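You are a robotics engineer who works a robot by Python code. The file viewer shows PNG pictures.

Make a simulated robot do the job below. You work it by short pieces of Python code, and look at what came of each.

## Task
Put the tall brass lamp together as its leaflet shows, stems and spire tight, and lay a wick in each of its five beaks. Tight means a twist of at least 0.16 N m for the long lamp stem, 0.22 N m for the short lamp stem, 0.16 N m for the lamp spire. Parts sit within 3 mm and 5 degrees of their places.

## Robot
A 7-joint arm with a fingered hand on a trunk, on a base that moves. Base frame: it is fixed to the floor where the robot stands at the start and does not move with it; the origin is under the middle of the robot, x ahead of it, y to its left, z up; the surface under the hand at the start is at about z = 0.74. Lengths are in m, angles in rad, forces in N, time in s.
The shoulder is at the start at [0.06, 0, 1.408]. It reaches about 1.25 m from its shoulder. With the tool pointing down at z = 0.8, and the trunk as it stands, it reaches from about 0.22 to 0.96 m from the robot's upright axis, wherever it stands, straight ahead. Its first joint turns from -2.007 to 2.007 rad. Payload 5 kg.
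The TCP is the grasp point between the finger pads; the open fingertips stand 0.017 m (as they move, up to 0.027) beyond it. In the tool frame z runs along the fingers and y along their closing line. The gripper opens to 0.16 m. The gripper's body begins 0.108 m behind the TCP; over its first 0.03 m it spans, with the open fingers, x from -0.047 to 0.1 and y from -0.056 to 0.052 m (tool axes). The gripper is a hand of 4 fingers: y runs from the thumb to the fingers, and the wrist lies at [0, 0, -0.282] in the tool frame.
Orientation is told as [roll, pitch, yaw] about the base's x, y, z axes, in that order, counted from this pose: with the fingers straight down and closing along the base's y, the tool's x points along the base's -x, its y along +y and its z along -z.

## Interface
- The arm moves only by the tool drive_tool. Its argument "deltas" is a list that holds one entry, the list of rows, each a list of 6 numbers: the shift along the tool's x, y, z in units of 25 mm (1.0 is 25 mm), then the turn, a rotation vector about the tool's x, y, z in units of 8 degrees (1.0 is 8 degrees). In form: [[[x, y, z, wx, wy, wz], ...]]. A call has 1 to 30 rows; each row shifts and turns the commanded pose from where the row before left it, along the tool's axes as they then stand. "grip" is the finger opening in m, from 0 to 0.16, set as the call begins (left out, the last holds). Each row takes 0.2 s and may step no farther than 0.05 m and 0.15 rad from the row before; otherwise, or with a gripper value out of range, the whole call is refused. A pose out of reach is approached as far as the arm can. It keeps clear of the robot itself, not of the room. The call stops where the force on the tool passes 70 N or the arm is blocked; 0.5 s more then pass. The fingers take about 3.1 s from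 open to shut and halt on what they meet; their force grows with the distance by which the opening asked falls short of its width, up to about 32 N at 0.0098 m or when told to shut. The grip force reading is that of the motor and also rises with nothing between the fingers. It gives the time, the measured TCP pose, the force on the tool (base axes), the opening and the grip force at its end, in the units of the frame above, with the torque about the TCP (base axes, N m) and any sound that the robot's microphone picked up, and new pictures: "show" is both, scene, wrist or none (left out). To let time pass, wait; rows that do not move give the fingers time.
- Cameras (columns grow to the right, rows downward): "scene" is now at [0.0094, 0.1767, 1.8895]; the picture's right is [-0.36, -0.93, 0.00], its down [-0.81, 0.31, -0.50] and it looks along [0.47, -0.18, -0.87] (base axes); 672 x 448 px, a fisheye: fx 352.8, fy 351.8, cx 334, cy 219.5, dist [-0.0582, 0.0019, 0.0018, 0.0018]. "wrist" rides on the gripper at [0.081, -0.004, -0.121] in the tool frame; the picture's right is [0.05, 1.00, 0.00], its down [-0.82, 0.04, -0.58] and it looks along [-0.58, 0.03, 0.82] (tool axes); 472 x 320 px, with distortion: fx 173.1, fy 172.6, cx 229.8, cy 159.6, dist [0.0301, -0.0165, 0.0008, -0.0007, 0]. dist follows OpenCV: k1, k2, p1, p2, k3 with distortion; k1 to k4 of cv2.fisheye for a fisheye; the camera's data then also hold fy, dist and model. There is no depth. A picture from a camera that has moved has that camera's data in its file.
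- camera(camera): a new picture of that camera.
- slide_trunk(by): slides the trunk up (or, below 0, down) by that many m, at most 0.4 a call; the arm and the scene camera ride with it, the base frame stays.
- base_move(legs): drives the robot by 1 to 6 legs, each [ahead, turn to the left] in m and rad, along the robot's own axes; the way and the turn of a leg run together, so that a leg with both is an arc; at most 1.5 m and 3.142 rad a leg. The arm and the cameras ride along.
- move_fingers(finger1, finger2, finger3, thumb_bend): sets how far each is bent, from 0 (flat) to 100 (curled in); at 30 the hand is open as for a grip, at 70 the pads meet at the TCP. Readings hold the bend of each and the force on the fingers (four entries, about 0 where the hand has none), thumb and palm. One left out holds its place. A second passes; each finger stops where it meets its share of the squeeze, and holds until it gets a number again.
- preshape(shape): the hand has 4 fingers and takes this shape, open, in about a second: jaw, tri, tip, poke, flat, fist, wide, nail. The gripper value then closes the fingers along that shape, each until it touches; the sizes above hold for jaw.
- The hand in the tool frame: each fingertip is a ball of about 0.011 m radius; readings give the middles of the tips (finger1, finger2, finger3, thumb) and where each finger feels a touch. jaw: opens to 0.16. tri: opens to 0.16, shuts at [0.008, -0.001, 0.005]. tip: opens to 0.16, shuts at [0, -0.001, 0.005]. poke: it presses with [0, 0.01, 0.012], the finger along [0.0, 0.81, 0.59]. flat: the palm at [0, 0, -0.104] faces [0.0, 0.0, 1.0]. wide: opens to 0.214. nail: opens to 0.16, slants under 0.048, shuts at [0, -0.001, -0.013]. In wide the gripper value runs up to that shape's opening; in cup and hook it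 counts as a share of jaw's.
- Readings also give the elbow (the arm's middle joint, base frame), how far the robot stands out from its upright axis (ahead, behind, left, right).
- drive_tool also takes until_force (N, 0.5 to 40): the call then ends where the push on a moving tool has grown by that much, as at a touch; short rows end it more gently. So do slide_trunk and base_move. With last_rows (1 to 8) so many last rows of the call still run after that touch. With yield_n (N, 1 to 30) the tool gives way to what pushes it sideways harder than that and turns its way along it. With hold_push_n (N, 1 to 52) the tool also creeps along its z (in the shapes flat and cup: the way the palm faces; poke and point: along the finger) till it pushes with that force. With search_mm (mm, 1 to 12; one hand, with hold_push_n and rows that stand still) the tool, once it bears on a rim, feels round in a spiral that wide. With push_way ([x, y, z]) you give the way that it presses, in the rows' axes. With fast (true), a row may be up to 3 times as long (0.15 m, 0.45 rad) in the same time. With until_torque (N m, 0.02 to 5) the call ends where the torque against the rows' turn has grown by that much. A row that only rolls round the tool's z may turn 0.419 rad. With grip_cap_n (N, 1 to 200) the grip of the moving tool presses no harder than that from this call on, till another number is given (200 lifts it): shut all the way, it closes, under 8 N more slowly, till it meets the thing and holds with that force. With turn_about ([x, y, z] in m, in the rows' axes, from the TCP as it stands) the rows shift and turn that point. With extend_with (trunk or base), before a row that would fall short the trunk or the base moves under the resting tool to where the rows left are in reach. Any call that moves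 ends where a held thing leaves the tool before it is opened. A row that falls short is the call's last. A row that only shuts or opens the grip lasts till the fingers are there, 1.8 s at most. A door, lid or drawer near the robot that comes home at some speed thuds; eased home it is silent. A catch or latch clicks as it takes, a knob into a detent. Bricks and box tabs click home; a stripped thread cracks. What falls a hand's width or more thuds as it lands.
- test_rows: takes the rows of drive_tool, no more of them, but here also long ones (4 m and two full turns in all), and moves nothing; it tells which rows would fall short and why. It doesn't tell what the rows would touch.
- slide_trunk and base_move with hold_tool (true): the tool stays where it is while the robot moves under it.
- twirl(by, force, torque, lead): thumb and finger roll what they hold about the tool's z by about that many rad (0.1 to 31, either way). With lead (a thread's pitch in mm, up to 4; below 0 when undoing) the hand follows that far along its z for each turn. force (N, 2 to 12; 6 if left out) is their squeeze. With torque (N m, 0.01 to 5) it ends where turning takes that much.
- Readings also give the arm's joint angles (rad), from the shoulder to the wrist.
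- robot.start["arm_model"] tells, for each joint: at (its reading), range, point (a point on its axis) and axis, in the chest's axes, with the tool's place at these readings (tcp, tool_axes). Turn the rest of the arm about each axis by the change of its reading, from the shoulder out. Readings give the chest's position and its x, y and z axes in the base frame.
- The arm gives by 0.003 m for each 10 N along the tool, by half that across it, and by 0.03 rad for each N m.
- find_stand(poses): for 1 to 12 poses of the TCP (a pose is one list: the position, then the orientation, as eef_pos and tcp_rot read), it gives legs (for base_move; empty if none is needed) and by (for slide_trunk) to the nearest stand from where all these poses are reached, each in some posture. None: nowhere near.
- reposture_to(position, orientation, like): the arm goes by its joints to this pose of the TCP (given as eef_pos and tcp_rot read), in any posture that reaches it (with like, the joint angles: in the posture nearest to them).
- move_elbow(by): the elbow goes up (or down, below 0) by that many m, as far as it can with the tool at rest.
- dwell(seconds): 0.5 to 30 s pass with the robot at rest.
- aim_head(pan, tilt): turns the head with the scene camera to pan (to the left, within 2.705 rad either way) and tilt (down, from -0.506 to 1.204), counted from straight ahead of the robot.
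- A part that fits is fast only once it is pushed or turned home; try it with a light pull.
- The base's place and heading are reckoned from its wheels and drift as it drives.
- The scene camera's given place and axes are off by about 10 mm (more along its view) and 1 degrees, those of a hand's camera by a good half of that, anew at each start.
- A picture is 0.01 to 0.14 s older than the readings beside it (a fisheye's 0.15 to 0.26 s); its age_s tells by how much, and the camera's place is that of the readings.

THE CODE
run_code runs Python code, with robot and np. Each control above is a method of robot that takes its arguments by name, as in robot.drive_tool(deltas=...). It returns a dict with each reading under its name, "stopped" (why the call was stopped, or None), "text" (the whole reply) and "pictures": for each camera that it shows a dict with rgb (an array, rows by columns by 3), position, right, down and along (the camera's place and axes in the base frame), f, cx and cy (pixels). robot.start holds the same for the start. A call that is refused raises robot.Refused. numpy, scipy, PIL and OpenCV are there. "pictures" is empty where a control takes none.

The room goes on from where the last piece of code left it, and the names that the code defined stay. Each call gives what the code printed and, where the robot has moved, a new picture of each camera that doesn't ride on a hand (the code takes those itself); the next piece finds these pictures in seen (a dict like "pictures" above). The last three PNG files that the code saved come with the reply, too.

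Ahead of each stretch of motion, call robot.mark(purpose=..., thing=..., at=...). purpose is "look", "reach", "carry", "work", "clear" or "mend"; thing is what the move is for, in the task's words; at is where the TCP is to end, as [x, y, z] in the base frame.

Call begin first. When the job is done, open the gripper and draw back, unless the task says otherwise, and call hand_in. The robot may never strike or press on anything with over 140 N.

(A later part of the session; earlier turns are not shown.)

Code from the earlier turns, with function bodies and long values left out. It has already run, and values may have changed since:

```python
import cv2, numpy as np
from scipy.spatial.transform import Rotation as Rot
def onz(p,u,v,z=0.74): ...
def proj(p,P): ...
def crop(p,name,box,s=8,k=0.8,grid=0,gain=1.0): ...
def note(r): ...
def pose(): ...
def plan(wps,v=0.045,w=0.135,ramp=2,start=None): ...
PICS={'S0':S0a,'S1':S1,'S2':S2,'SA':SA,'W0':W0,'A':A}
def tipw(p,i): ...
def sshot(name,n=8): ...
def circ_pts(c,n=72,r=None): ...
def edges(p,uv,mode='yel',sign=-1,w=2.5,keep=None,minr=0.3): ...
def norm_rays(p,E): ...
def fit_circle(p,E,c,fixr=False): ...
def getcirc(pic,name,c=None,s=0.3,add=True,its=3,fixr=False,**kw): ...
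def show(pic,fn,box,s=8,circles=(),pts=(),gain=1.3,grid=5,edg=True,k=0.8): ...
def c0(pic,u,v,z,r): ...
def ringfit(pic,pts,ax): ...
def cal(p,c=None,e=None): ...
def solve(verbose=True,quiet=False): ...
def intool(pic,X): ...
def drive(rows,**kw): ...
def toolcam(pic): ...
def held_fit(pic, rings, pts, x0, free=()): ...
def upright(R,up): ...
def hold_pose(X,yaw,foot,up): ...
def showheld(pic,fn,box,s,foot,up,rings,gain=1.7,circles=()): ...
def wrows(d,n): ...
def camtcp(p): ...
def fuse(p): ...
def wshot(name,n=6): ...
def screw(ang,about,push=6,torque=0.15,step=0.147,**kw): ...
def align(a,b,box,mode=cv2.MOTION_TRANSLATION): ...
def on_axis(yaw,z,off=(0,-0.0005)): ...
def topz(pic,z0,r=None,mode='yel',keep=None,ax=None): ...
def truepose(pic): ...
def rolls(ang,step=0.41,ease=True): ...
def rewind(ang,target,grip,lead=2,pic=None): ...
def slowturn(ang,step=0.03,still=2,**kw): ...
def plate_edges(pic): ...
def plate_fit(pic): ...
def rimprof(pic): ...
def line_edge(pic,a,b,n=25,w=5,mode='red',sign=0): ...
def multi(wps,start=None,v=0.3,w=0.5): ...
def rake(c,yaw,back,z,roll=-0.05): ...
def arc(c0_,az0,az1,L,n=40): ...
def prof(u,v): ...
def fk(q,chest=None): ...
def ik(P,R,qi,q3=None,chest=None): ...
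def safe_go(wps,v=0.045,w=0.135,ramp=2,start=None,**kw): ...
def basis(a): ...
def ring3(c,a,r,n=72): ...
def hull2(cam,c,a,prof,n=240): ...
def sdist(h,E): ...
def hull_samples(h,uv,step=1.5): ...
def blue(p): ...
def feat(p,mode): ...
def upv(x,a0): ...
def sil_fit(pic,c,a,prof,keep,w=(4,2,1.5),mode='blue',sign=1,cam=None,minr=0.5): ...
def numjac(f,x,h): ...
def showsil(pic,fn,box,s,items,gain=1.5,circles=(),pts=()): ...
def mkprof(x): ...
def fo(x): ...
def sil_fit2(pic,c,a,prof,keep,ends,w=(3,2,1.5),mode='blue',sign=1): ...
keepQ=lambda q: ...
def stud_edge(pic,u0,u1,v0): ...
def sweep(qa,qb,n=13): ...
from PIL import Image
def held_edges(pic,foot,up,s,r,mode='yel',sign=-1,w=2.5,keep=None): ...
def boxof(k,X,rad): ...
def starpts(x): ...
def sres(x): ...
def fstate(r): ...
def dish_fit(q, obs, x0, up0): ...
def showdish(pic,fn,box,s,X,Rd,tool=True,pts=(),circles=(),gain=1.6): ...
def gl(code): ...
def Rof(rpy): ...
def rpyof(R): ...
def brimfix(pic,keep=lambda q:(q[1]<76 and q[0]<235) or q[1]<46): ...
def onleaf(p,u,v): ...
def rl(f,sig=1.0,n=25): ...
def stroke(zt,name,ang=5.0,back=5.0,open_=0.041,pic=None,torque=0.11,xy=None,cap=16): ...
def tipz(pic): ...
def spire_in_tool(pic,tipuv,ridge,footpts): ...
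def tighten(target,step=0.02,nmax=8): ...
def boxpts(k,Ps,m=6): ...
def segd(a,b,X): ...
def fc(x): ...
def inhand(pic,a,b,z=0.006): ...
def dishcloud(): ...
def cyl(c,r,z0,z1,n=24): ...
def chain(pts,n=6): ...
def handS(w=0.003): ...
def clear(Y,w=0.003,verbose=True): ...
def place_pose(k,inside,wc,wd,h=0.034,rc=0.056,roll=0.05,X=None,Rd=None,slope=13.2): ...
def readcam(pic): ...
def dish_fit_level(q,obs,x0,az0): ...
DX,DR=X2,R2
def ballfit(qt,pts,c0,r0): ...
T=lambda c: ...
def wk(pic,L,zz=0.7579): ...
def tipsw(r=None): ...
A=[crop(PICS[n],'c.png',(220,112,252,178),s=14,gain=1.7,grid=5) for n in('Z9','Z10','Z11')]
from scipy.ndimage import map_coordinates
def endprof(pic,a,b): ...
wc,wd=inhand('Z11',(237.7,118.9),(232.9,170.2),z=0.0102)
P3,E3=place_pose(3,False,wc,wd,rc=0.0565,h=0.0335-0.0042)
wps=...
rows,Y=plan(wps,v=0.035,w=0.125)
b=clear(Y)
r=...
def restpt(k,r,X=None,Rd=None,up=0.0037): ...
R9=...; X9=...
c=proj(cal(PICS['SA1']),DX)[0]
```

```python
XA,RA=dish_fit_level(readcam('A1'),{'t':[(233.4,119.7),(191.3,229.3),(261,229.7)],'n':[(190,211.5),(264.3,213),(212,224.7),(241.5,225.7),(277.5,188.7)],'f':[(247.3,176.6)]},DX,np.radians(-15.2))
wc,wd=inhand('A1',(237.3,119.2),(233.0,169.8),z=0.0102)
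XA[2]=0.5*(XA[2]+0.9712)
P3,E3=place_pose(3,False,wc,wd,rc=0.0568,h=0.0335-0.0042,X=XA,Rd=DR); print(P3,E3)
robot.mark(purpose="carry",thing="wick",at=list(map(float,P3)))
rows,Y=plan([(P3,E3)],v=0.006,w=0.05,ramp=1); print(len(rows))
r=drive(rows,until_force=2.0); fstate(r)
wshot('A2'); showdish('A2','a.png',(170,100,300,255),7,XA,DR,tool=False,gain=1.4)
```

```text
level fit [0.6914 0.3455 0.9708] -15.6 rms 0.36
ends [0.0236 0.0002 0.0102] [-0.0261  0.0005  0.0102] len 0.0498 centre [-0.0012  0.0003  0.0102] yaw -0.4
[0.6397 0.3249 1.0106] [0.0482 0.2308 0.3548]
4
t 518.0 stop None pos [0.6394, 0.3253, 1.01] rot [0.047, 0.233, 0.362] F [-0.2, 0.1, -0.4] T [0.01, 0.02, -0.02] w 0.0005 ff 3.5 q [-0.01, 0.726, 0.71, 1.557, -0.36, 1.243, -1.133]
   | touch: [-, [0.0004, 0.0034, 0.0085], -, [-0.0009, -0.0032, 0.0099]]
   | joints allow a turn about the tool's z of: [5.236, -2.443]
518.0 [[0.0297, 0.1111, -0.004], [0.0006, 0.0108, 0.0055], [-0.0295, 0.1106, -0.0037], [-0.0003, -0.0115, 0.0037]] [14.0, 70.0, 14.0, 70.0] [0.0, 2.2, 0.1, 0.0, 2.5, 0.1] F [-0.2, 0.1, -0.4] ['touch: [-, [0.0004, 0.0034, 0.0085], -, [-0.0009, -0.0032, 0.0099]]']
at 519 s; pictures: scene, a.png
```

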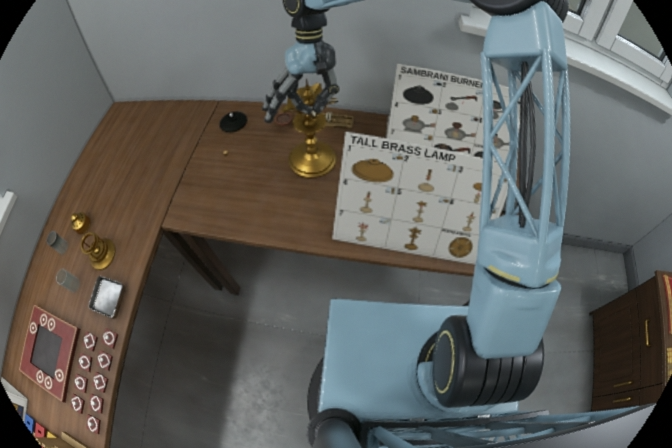

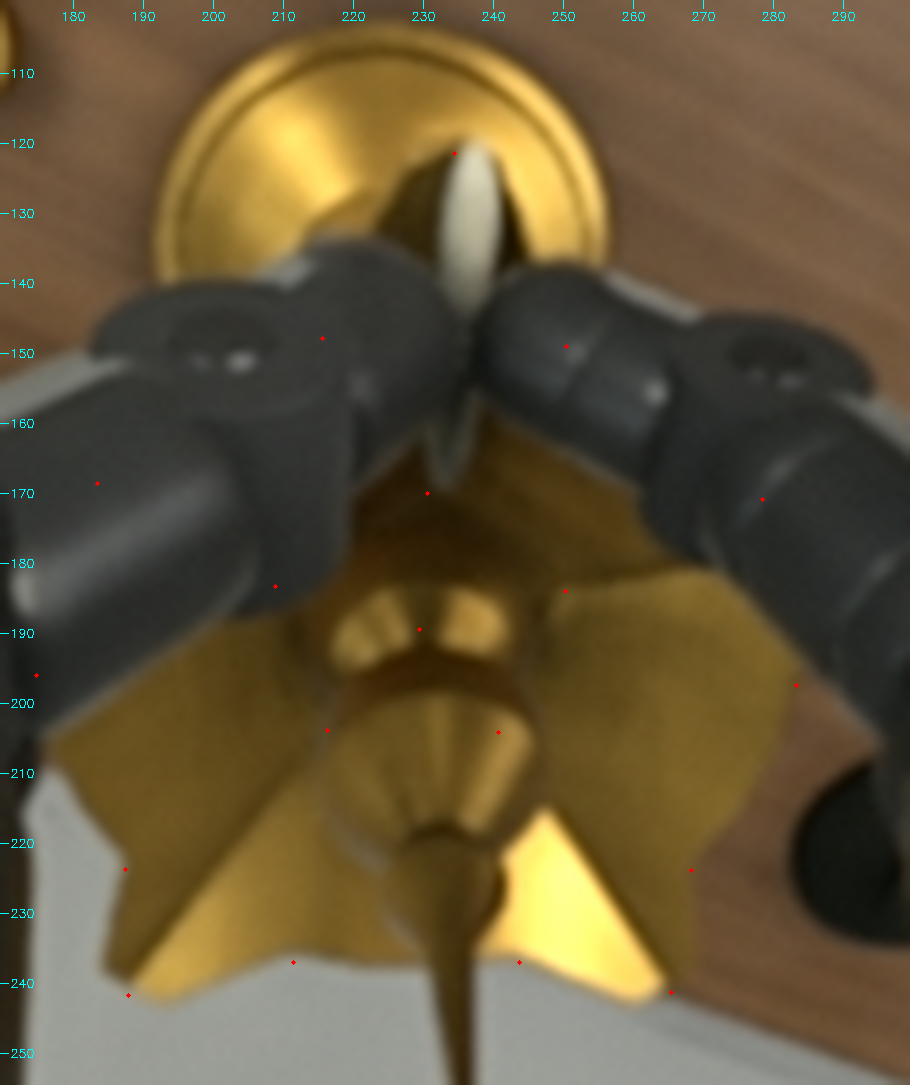

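```python
robot.mark(purpose="clear",thing="wick",at=[0.639,0.325,1.010])
r=drive([[0]*6]*3,grip=0.011); fstate(r)
wshot('A3'); crop(PICS['A3'],'a.png',(195,105,275,190),s=12,gain=1.6,grid=5)
XB,RB=dish_fit_level(readcam('A3'),{'t':[(234.3,120.7),(188.3,240.2),(264.5,240.3)],'n':[(187.3,222),(268.3,223),(211.5,235.7),(243.5,236),(283,196.7)],'f':[(250,183.3)]},DX,np.radians(-15.2))
print(proj(readcam('A3'),[restpt(3,r,XB,RB) for r in(0.025,0.028,0.031,0.074,0.077,0.080,0.083)]).round(1))
```

```text
t 520.6 stop None pos [0.6404, 0.3246, 1.0121] rot [0.044, 0.229, 0.361] F [0.0, 1.7, 3.1] T [-0.02, -0.01, 0.0] w 0.0105 ff 0.2 q [-0.012, 0.724, 0.712, 1.557, -0.36, 1.244, -1.133]
   | mean force: [-0.05, 0.98, 1.65]
   | touch: [-, -, -, [-0.006, -0.0191, 0.019]]
   | joints allow a turn about the tool's z of: [5.236, -2.443]
520.6 [[0.0297, 0.1111, -0.004], [-0.0004, 0.0153, 0.0071], [-0.0295, 0.1106, -0.0037], [0.0001, -0.0165, 0.004]] [14.0, 67.0, 14.0, 67.0] [0.0, 0.1, 0.1, 0.0, 3.7, 0.0] F [0.0, 1.7, 3.1] ['mean force: [-0.05, 0.98, 1.65]', 'touch: [-, -, -, [-0.006, -0.0191, 0.019]]']
level fit [0.692  0.3446 0.9718] -15.3 rms 0.24
[[230.8 169.8]
 [231.  167.5]
 [231.2 165.1]
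 [234.6 124.7]
 [234.9 121.4]
 [235.2 118. ]
 [235.5 114.5]]
at 521 s; pictures: scene, a.png
```

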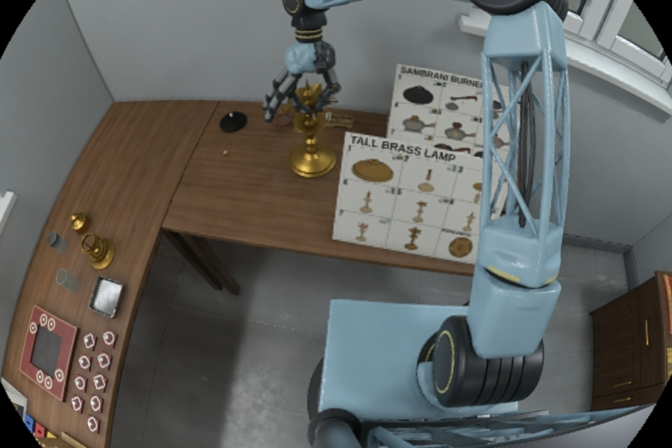

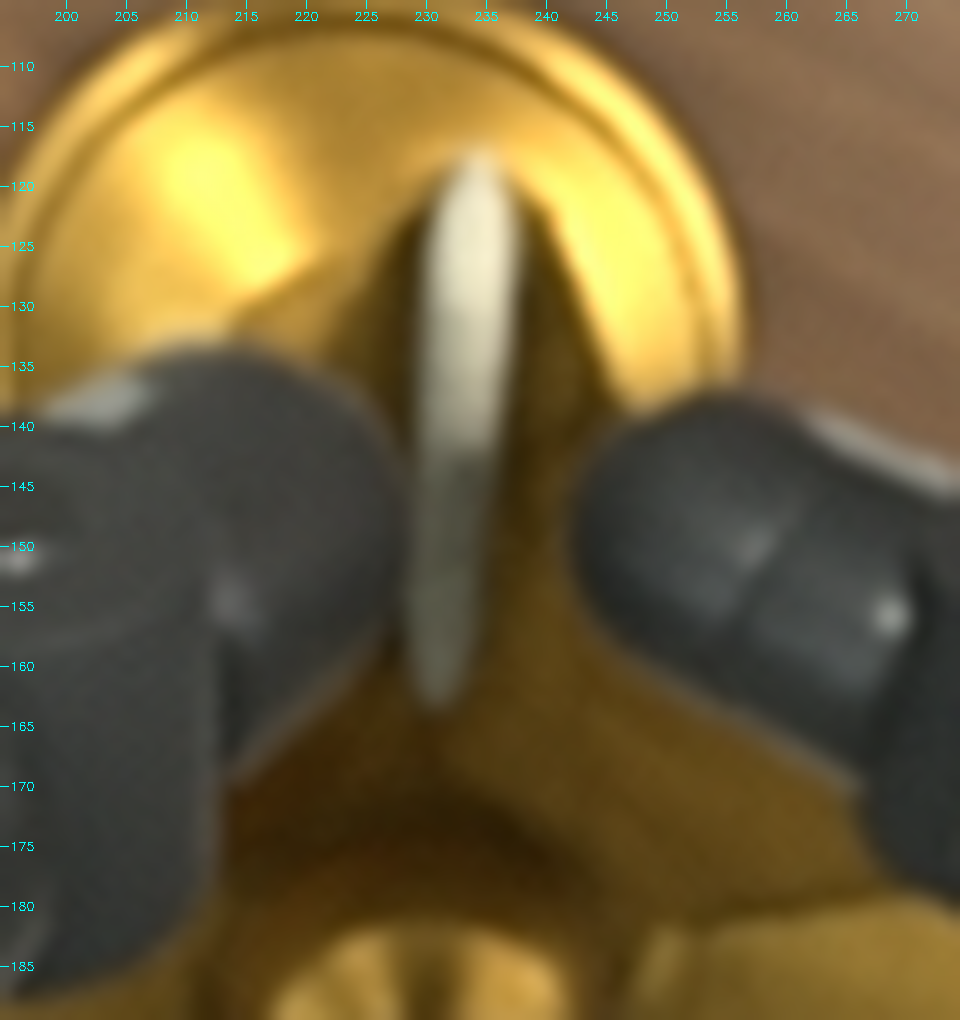

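```python
P,R=pose(); E=rpyof(R)
EG=[0.10,0.0,-0.061]; RG=Rof(EG); fing=np.array([0.0,0.0139,0.006])
PH=np.array([0.8668,0.3140,0.7579+0.014+0.014])-RG@fing; print(PH)
wps=[(P+[-0.002,0,0.035],E),([0.67,0.295,1.098],[0.055,0.2,0.3]),([0.76,0.25,1.105],[0.06,0.12,0.12]),([0.838,0.235,1.04],[0.07,0.04,0.0]),([0.862,0.245,0.90],[0.09,0.0,-0.05]),([0.865,0.283,0.815],EG),(PH,EG)]
rows,Y=plan(wps,v=0.04,w=0.135); print(len(rows)); b=clear(Y[1:],w=0.011)
if min(v[0] for v in b.values())>0.008:
    robot.mark(purpose="reach",thing="wick",at=[0.866,0.300,0.777])
    r=safe_go(wps,v=0.04,w=0.135,grip=0.007); fstate(r); tipsw()
    wshot('B1'); crop(PICS['B1'],'c.png',(180,80,340,200),s=8,gain=1.5,grid=10)
    sshot('SB1'); crop(PICS['SB1'],'b.png',(268,72,353,127),s=14,gain=1.3,grid=5)
```

```text
[0.8659 0.2996 0.7905]
17
{'dish': (0.0175, 0, [0.0, 0.016, 0.007]), 'spire': (0.0297, 2, [0.0, 0.024, 0.002]), 'plate': (0.0313, 15, [0.092, 0.022, -0.118]), 'leaf': (0.0849, 0, [0.0, -0.038, -0.005]), 'wall': (0.0324, 15, [-0.04, 0.042, -0.114]), 'samb': (0.0516, 9, [0.0, -0.064, -0.04]), 'cup': (0.0341, 15, [0.03, 0.11, -0.003])}
t 524.9 stop None pos [0.8658, 0.3, 0.7872] rot [0.104, 0.003, -0.066] F [-0.6, 0.2, 0.6] T [-0.01, -0.01, -0.03] w 0.0069 ff 0.0 q [-0.073, 1.143, 0.489, 1.155, -0.438, 0.904, -0.946]
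   | joints allow a turn about the tool's z of: [4.538, -2.269]
524.9 [[0.0302, 0.1247, -0.0149], [0.0002, 0.0147, 0.0061], [-0.0302, 0.125, -0.0149], [0.0001, -0.0165, 0.004]] [1.0, 68.0, 2.0, 68.0] [0.0, 0.0, 0.0, 0.1, 0.0, 0.0] F [-0.6, 0.2, 0.6] []
finger [0.8666 0.3152 0.7827] thumb [0.8646 0.284  0.7815]
at 525 s; pictures: scene, c.png, b.png
```

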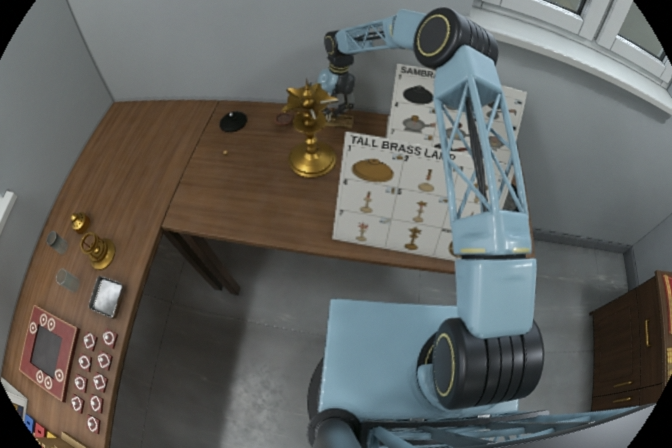

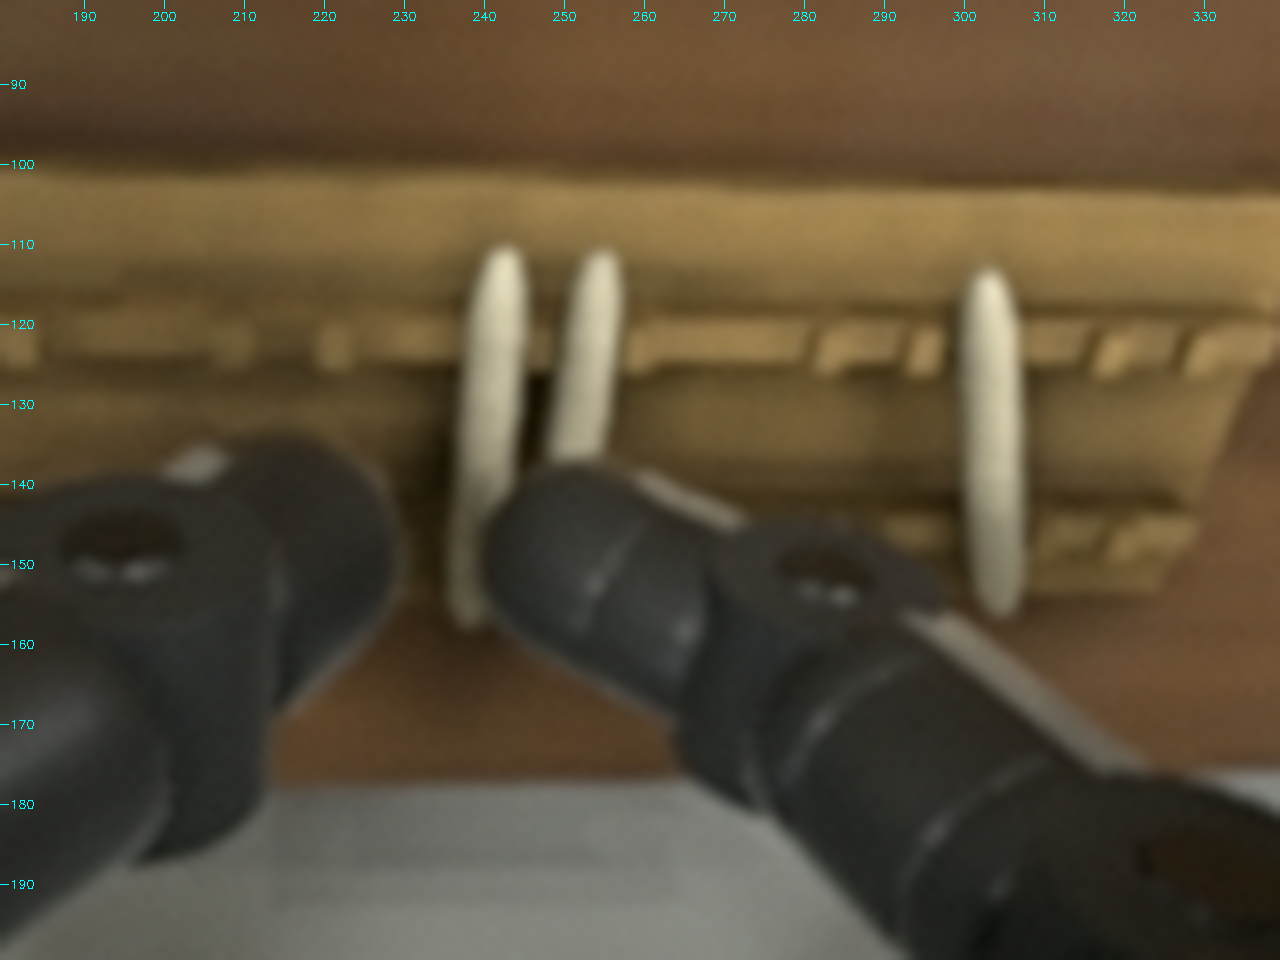

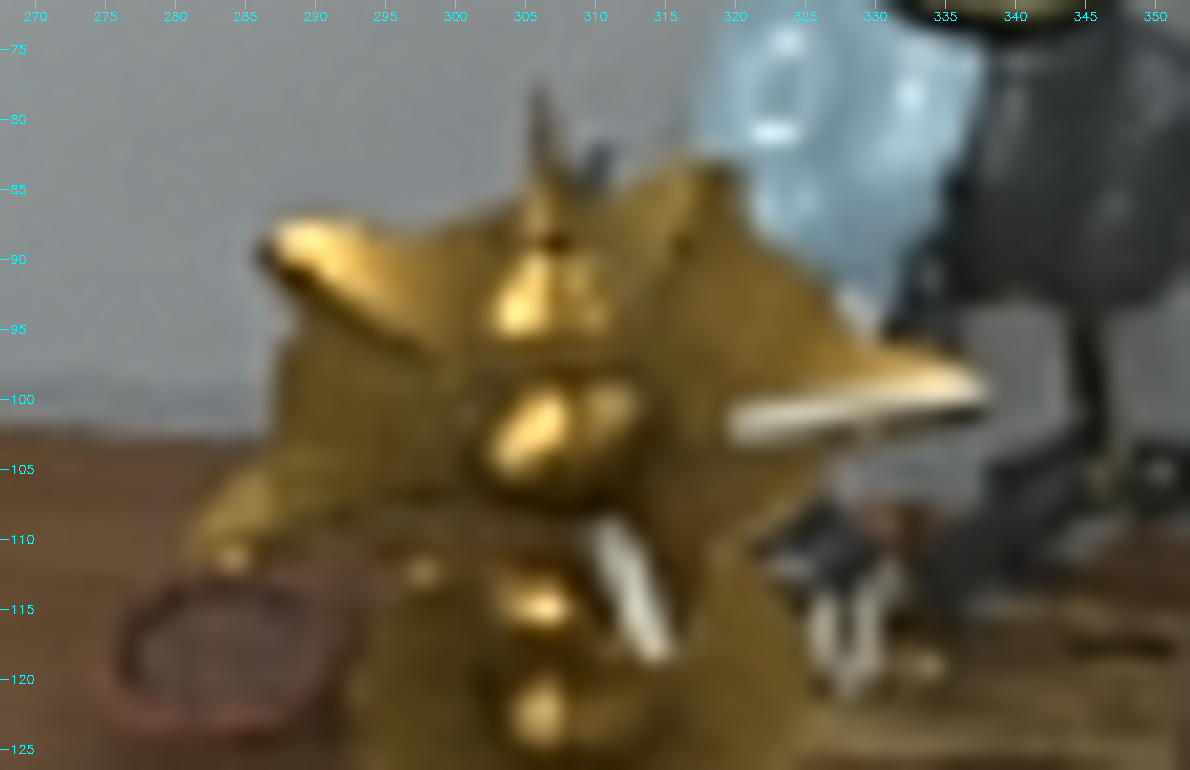

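```python
wk('B1',(('3',(242.8,110),(238,158.3)),('2',(255,110.4),(251.7,136)),('1',(303.2,112.7),(304.6,156.8))))
q=readcam('B1')
for u,v in((228,118.3),(228,124.3),(272,119.3),(272,124.7),(295,143.5),(295,149)): print(u,v,onz(q,u,v,0.7545).round(4))
for u,v in((208.5,123.5),(221,123.5),(259,124),(283,124),(294.5,124)): print('peg',onz(q,u,v,0.759).round(4))
```

```text
3 [0.8423 0.3101 0.7579] [0.8928 0.3072 0.7579] 0.0506 c [0.8673 0.3087 0.7579] -3.4
2 [0.8431 0.3208 0.7579] [0.8679 0.3197 0.7579] 0.0248 c [0.8681 0.3197 0.7579] -2.7
1 [0.847  0.3651 0.7579] [0.896  0.3789 0.7579] 0.0509 c [0.8711 0.3719 0.7579] 15.7
228 118.3 [0.8506 0.2975 0.7545]
228 124.3 [0.8564 0.2975 0.7545]
272 119.3 [0.8534 0.3384 0.7545]
272 124.7 [0.8588 0.3392 0.7545]
295 143.5 [0.8808 0.3664 0.7545]
295 149 [0.8876 0.3679 0.7545]
peg [0.8529 0.2799 0.759 ]
peg [0.8534 0.2909 0.759 ]
peg [0.8555 0.3253 0.759 ]
peg [0.8565 0.3478 0.759 ]
peg [0.8571 0.3588 0.759 ]
at 525 s; pictures: none, as the robot has not moved
```

```python
robot.mark(purpose="reach",thing="wick",at=[0.866,0.299,0.776])
rows=wrows([0.0002,-0.001,-0.007],2)+wrows([0,0,-0.007],5)
r=drive(rows,until_force=1.5); fstate(r); tipsw()
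robot.mark(purpose="work",thing="wick",at=[0.865,0.288,0.776])
r=drive(wrows([-0.0007,-0.011,-0.0007],5)); fstate(r); tipsw()
wshot('B2'); crop(PICS['B2'],'c.png',(180,80,340,200),s=8,gain=1.5,grid=10)
```

```text
t 526.9 stop stopped in row 7: the force on the tool changed by as much as was asked; the commanded pose now lies on the row's line, as far along as the tool got pos [0.8662, 0.2987, 0.7764] rot [0.106, 0.003, -0.066] F [0.5, 0.2, 0.9] T [0.06, -0.03, -0.01] w 0.007 ff 0.0 q [-0.075, 1.155, 0.483, 1.154, -0.442, 0.892, -0.946]
   | touch: [-, [-0.0003, 0.0169, 0.016], -, -]
   | joints allow a turn about the tool's z of: [4.712, -2.269]
   | stopped in row 7: the force on the tool changed by as much as was asked; the commanded pose now lies on the row's line, as far along as the tool got
526.9 [[0.0302, 0.1247, -0.0149], [0.0003, 0.0127, 0.006], [-0.0302, 0.125, -0.0149], [0.0001, -0.0165, 0.004]] [1.0, 69.0, 2.0, 68.0] [0.1, 1.2, 0.0, 0.1, 0.0, 0.0] F [0.5, 0.2, 0.9] ['touch: [-, [-0.0003, 0.0169, 0.016], -, -]']
finger [0.8668 0.312  0.7718] thumb [0.865  0.2828 0.7707]
t 528.2 stop None pos [0.8661, 0.2892, 0.7746] rot [0.106, 0.003, -0.066] F [0.1, 0.8, 1.4] T [-0.03, -0.02, 0.01] w 0.0074 ff 0.2 q [-0.061, 1.15, 0.483, 1.171, -0.442, 0.885, -0.955]
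   | touch: [-, [0.0004, 0.0085, 0.0148], -, -]
   | joints allow a turn about the tool's z of: [4.712, -2.269]
528.2 [[0.0302, 0.1247, -0.0149], [-0.0002, 0.0144, 0.0066], [-0.0302, 0.125, -0.0149], [0.0001, -0.0165, 0.004]] [1.0, 68.0, 2.0, 68.0] [0.0, 0.4, 0.0, 0.0, 0.0, 0.0] F [0.1, 0.8, 1.4] ['touch: [-, [0.0004, 0.0085, 0.0148], -, -]']
finger [0.8673 0.3042 0.7696] thumb [0.8649 0.2733 0.7689]
at 528 s; pictures: scene, c.png
```

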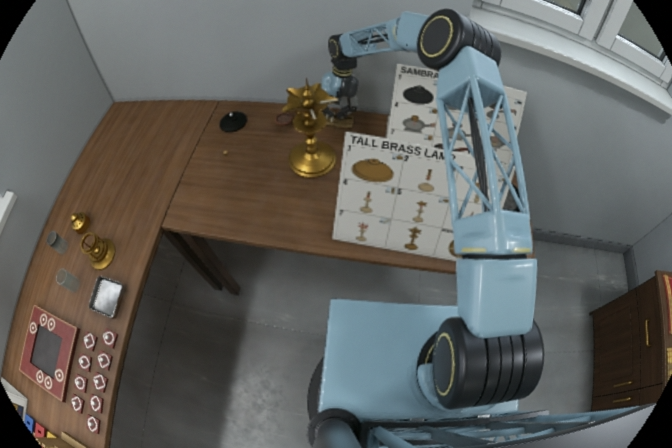

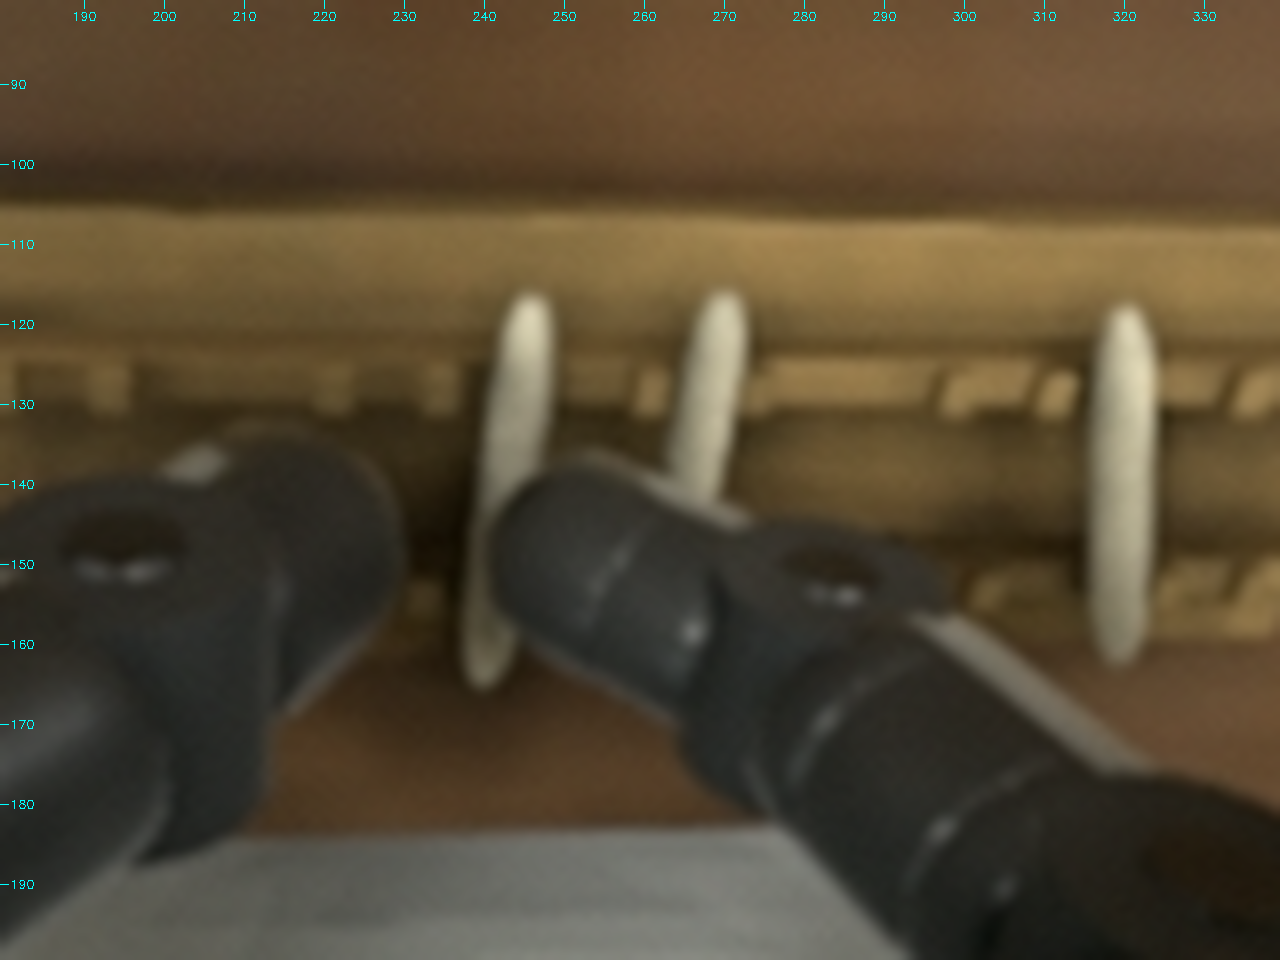

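```python
r=drive(wrows([-0.0002,-0.0037,0],2)); fstate(r); tipsw()
robot.mark(purpose="reach",thing="wick",at=[0.866,0.2935,0.769])
r=drive(wrows([0.0004,0.008,-0.002],3),until_force=2.5); fstate(r); tipsw()
wshot('B3'); crop(PICS['B3'],'c.png',(180,80,340,200),s=8,gain=1.5,grid=10)
```

```text
t 529.1 stop None pos [0.8639, 0.2855, 0.7746] rot [0.106, 0.003, -0.066] F [-0.4, 0.9, 1.6] T [0.03, 0.01, 0.02] w 0.0074 ff 0.2 q [-0.054, 1.145, 0.483, 1.182, -0.442, 0.878, -0.956]
   | touch: [-, [0.0, 0.0102, 0.0159], -, -]
   | joints allow a turn about the tool's z of: [4.712, -2.269]
529.1 [[0.0302, 0.1247, -0.0149], [-0.0002, 0.0144, 0.0066], [-0.0302, 0.125, -0.0149], [0.0001, -0.0165, 0.004]] [1.0, 68.0, 2.0, 68.0] [0.0, 1.4, 0.1, 0.0, 0.0, 0.1] F [-0.4, 0.9, 1.6] ['touch: [-, [0.0, 0.0102, 0.0159], -, -]']
finger [0.8651 0.3005 0.7696] thumb [0.8627 0.2696 0.7689]
t 530.4 stop None pos [0.8652, 0.2942, 0.7732] rot [0.104, 0.003, -0.066] F [0.1, 0.3, 1.9] T [0.02, 0.02, -0.03] w 0.0067 ff 0.2 q [-0.068, 1.154, 0.482, 1.166, -0.44, 0.885, -0.949]
   | joints allow a turn about the tool's z of: [4.712, -2.269]
530.4 [[0.0302, 0.1247, -0.0149], [0.0001, 0.014, 0.0063], [-0.0302, 0.125, -0.0149], [0.0001, -0.0165, 0.004]] [1.0, 68.0, 2.0, 68.0] [0.0, 0.0, 0.0, 0.0, 0.2, 0.0] F [0.1, 0.3, 1.9] []
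finger [0.866  0.3088 0.7684] thumb [0.864  0.2782 0.7675]
at 530 s; pictures: scene, c.png
```

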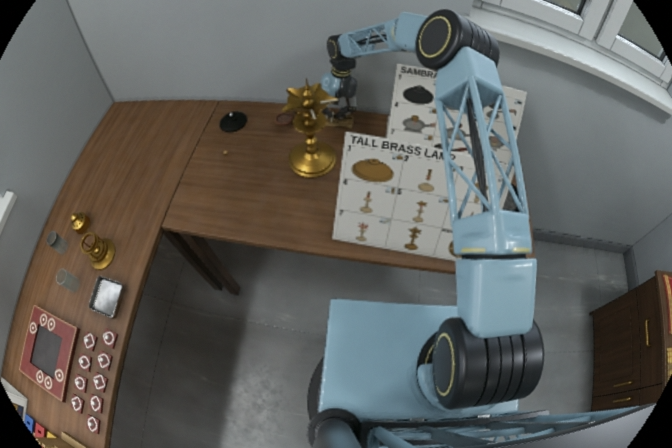

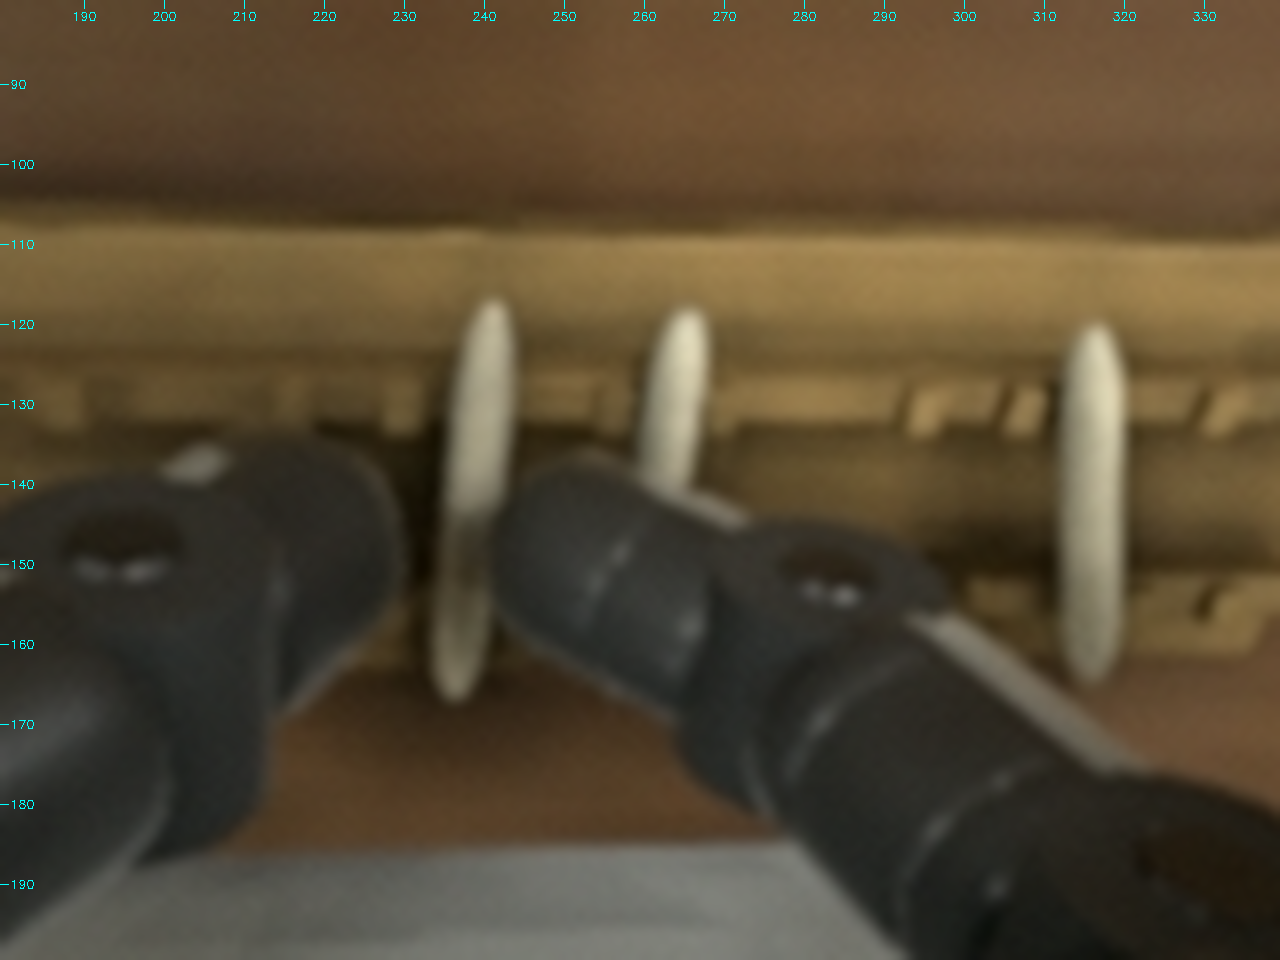

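```python
wk('B3',(('3',(241.2,116.7),(236.2,167.3)),('2',(265.6,117.8),(262.3,139)),('1',(316.6,119.7),(315.8,165))))
q=readcam('B3')
for u,v in((216,130.5),(230,130.5),(256,130.5)): print('peg',onz(q,u,v,0.759).round(4))
robot.mark(purpose="work",thing="wick",at=[0.8652,0.2862,0.7758])
rows=wrows([0,-0.001,0.0026],1)+wrows([-0.0002,-0.0072,0],4)
r=drive(rows); fstate(r); tipsw()
wshot('B4'); crop(PICS['B4'],'c.png',(180,80,340,200),s=8,gain=1.5,grid=10)
```

```text
3 [0.8412 0.3    0.7579] [0.8919 0.2969 0.7579] 0.0508 c [0.8662 0.2985 0.7579] -3.5
2 [0.843  0.32   0.7579] [0.8624 0.3194 0.7579] 0.0194 c [0.868  0.3192 0.7579] -1.9
1 [0.8466 0.364  0.7579] [0.8952 0.3776 0.7579] 0.0505 c [0.8707 0.3707 0.7579] 15.7
peg [0.8517 0.2794 0.759 ]
peg [0.8523 0.2909 0.759 ]
peg [0.8534 0.3128 0.759 ]
t 531.7 stop None pos [0.8647, 0.2852, 0.7773] rot [0.106, 0.003, -0.066] F [0.3, -0.2, 0.1] T [0.01, 0.02, 0.01] w 0.0075 ff 0.0 q [-0.056, 1.143, 0.483, 1.18, -0.44, 0.881, -0.958]
   | joints allow a turn about the tool's z of: [4.712, -2.269]
531.7 [[0.0302, 0.1247, -0.0149], [0.0001, 0.0139, 0.0059], [-0.0302, 0.125, -0.0149], [0.0001, -0.0165, 0.004]] [1.0, 68.0, 2.0, 68.0] [0.0, 0.1, 0.1, 0.1, 0.0, 0.0] F [0.3, -0.2, 0.1] []
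finger [0.8655 0.2996 0.7729] thumb [0.8635 0.2693 0.7716]
at 532 s; pictures: scene, c.png
```

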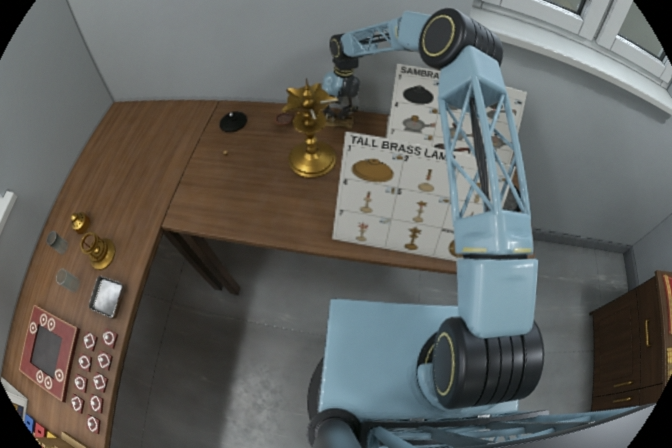

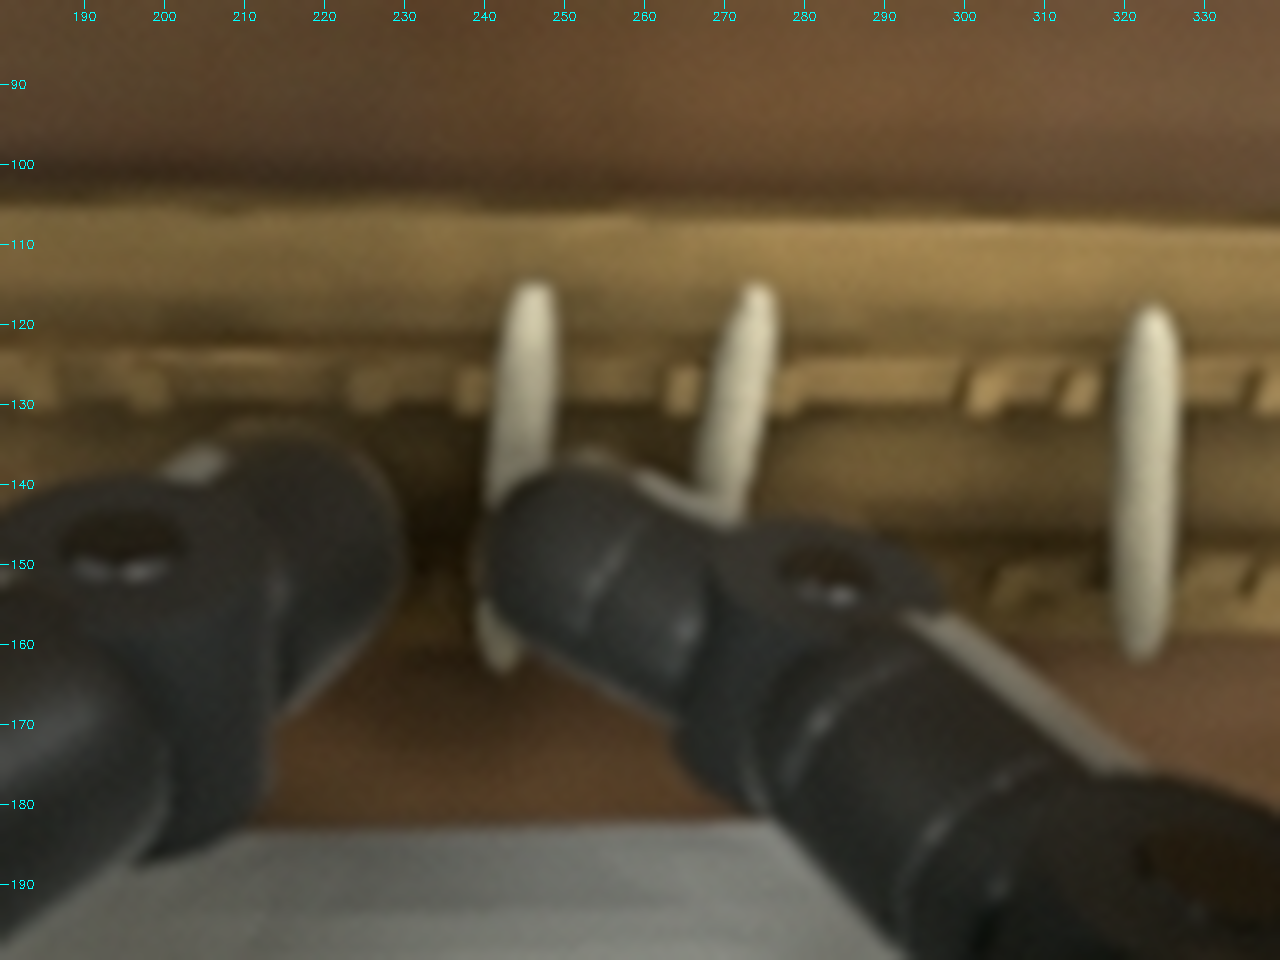

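```python
robot.mark(purpose="reach",thing="wick",at=[0.8665,0.2955,0.770])
E2=[0.0,0,-0.061]
rows,Y=plan([([0.8663,0.2925,0.7775],[0.06,0,-0.062]),([0.8666,0.2953,0.7735],E2)],v=0.004,w=0.035,ramp=0); print(len(rows))
r=drive(rows,grip=0.003); fstate(r); tipsw()
r=drive([[0]*6]*5,hold_push_n=3); fstate(r); tipsw()
wshot('B5'); crop(PICS['B5'],'c.png',(180,80,340,200),s=8,gain=1.5,grid=10)
```

```text
4
t 533.2 stop None pos [0.8677, 0.2942, 0.7741] rot [0.0, -0.002, -0.058] F [0.1, 0.5, 1.7] T [0.0, 0.01, 0.03] w 0.0 ff 3.4 q [-0.14, 1.162, 0.424, 1.11, -0.478, 0.958, -0.906]
   | touch: [-, [0.0004, 0.0012, 0.0129], -, [0.0, -0.0029, 0.0127]]
   | joints allow a turn about the tool's z of: [4.538, -2.269]
533.2 [[0.0294, 0.1138, -0.0067], [-0.0006, 0.0061, 0.0048], [-0.0294, 0.1133, -0.0056], [-0.0003, -0.0096, 0.0047]] [11.0, 71.0, 12.0, 70.0] [0.1, 2.7, 0.0, 0.0, 1.4, 0.1] F [0.1, 0.5, 1.7] ['touch: [-, [0.0004, 0.0012, 0.0129], -, [0.0, -0.0029, 0.0127]]']
finger [0.8687 0.3003 0.7693] thumb [0.8675 0.2846 0.7694]
t 534.4 stop None pos [0.8677, 0.2943, 0.7739] rot [0.0, -0.002, -0.058] F [-0.2, 1.0, 3.5] T [0.01, 0.0, 0.03] w 0.0 ff 2.8 q [-0.14, 1.162, 0.422, 1.11, -0.478, 0.958, -0.906]
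   | mean force: [0.16, 0.73, 2.73]
   | touch: [-, [-0.0005, 0.0008, 0.0124], -, [-0.0006, -0.0025, 0.0127]]
   | joints allow a turn about the tool's z of: [4.538, -2.269]
534.4 [[0.0304, 0.111, -0.0046], [-0.0006, 0.0061, 0.0048], [-0.0297, 0.1102, -0.0038], [-0.0003, -0.0096, 0.0047]] [14.0, 71.0, 15.0, 70.0] [0.1, 3.3, 0.0, 0.1, 1.5, 0.0] F [-0.2, 1.0, 3.5] ['mean force: [0.16, 0.73, 2.73]', 'touch: [-, [-0.0005, 0.0008, 0.0124], -, [-0.0006, -0.0025, 0.0127]]']
finger [0.8687 0.3004 0.7691] thumb [0.8675 0.2847 0.7692]
at 534 s; pictures: scene, c.png
```

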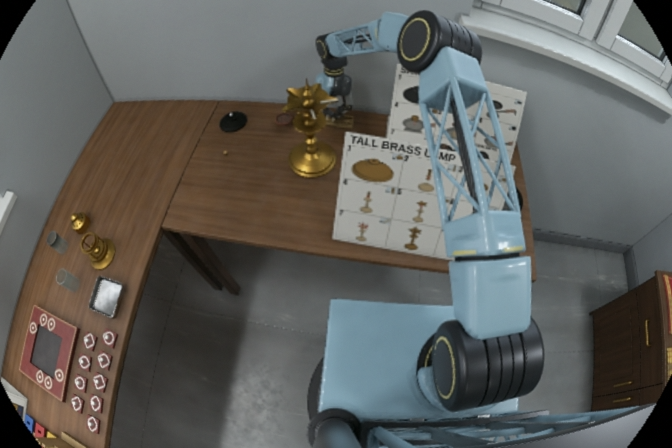

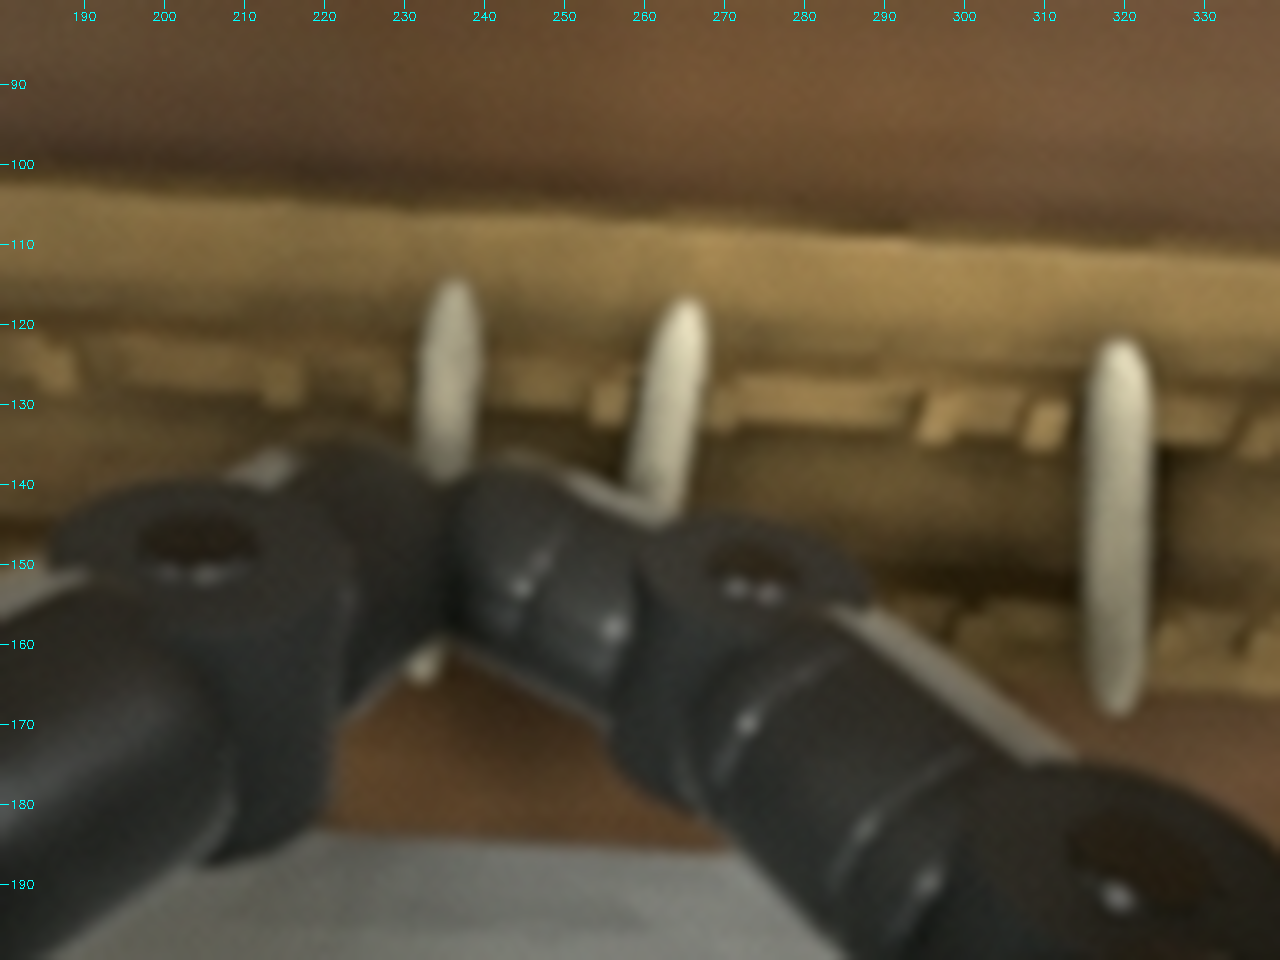

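```python
wk('B5',(('3',(236.4,114.1),(232,165.3)),('2',(265.6,116.6),(261.7,139)),('1',(319.6,121.7),(319.2,169.2))))
q=readcam('B5')
for u,v in((215,128),(228.5,129),(255.5,130.5)): print('peg',onz(q,u,v,0.759).round(4))
q=readcam('Z7')
for u,v in((230,131.5),(245,132)): print('pegZ7',onz(q,u,v,0.759).round(4))
```

```text
3 [0.842  0.296  0.7579] [0.8929 0.293  0.7579] 0.051 c [0.867  0.2945 0.7579] -3.3
2 [0.8439 0.3193 0.7579] [0.8641 0.3184 0.7579] 0.0202 c [0.8689 0.3182 0.7579] -2.5
1 [0.8481 0.3632 0.7579] [0.8968 0.3774 0.7579] 0.0507 c [0.8721 0.3702 0.7579] 16.3
peg [0.8536 0.2786 0.759 ]
peg [0.8544 0.2897 0.759 ]
peg [0.8556 0.3122 0.759 ]
pegZ7 [0.8521 0.2787 0.759 ]
pegZ7 [0.8531 0.2908 0.759 ]
at 534 s; pictures: none, as the robot has not moved
```

```python
r=drive([[0]*6]*7,grip=0.006,hold_push_n=3); fstate(r); tipsw()
wshot('B6'); crop(PICS['B6'],'c.png',(180,80,340,200),s=8,gain=1.5,grid=10)
```

```text
t 537.0 stop None pos [0.8671, 0.2942, 0.7709] rot [0.002, -0.002, -0.058] F [-1.4, -1.0, 3.3] T [0.05, -0.02, 0.02] w 0.0056 ff 0.0 q [-0.14, 1.166, 0.422, 1.11, -0.478, 0.955, -0.908]
   | mean force: [-0.3, -0.73, 1.57]
   | touch: [-, [0.0001, 0.0201, 0.0095], -, [-0.0095, -0.0153, 0.0117]]
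   | joints allow a turn about the tool's z of: [4.538, -2.269]
537.0 [[0.0293, 0.1178, -0.0088], [0.0, 0.0121, 0.0047], [-0.0294, 0.1171, -0.0088], [-0.0002, -0.015, 0.004]] [8.0, 70.0, 9.0, 69.0] [0.0, 2.9, 0.1, 0.1, 0.3, 0.1] F [-1.4, -1.0, 3.3] ['mean force: [-0.3, -0.73, 1.57]', 'touch: [-, [0.0001, 0.0201, 0.0095], -, [-0.0095, -0.0153, 0.0117]]']
finger [0.8678 0.3063 0.7662] thumb [0.8664 0.2792 0.7669]
at 537 s; pictures: scene, c.png
```

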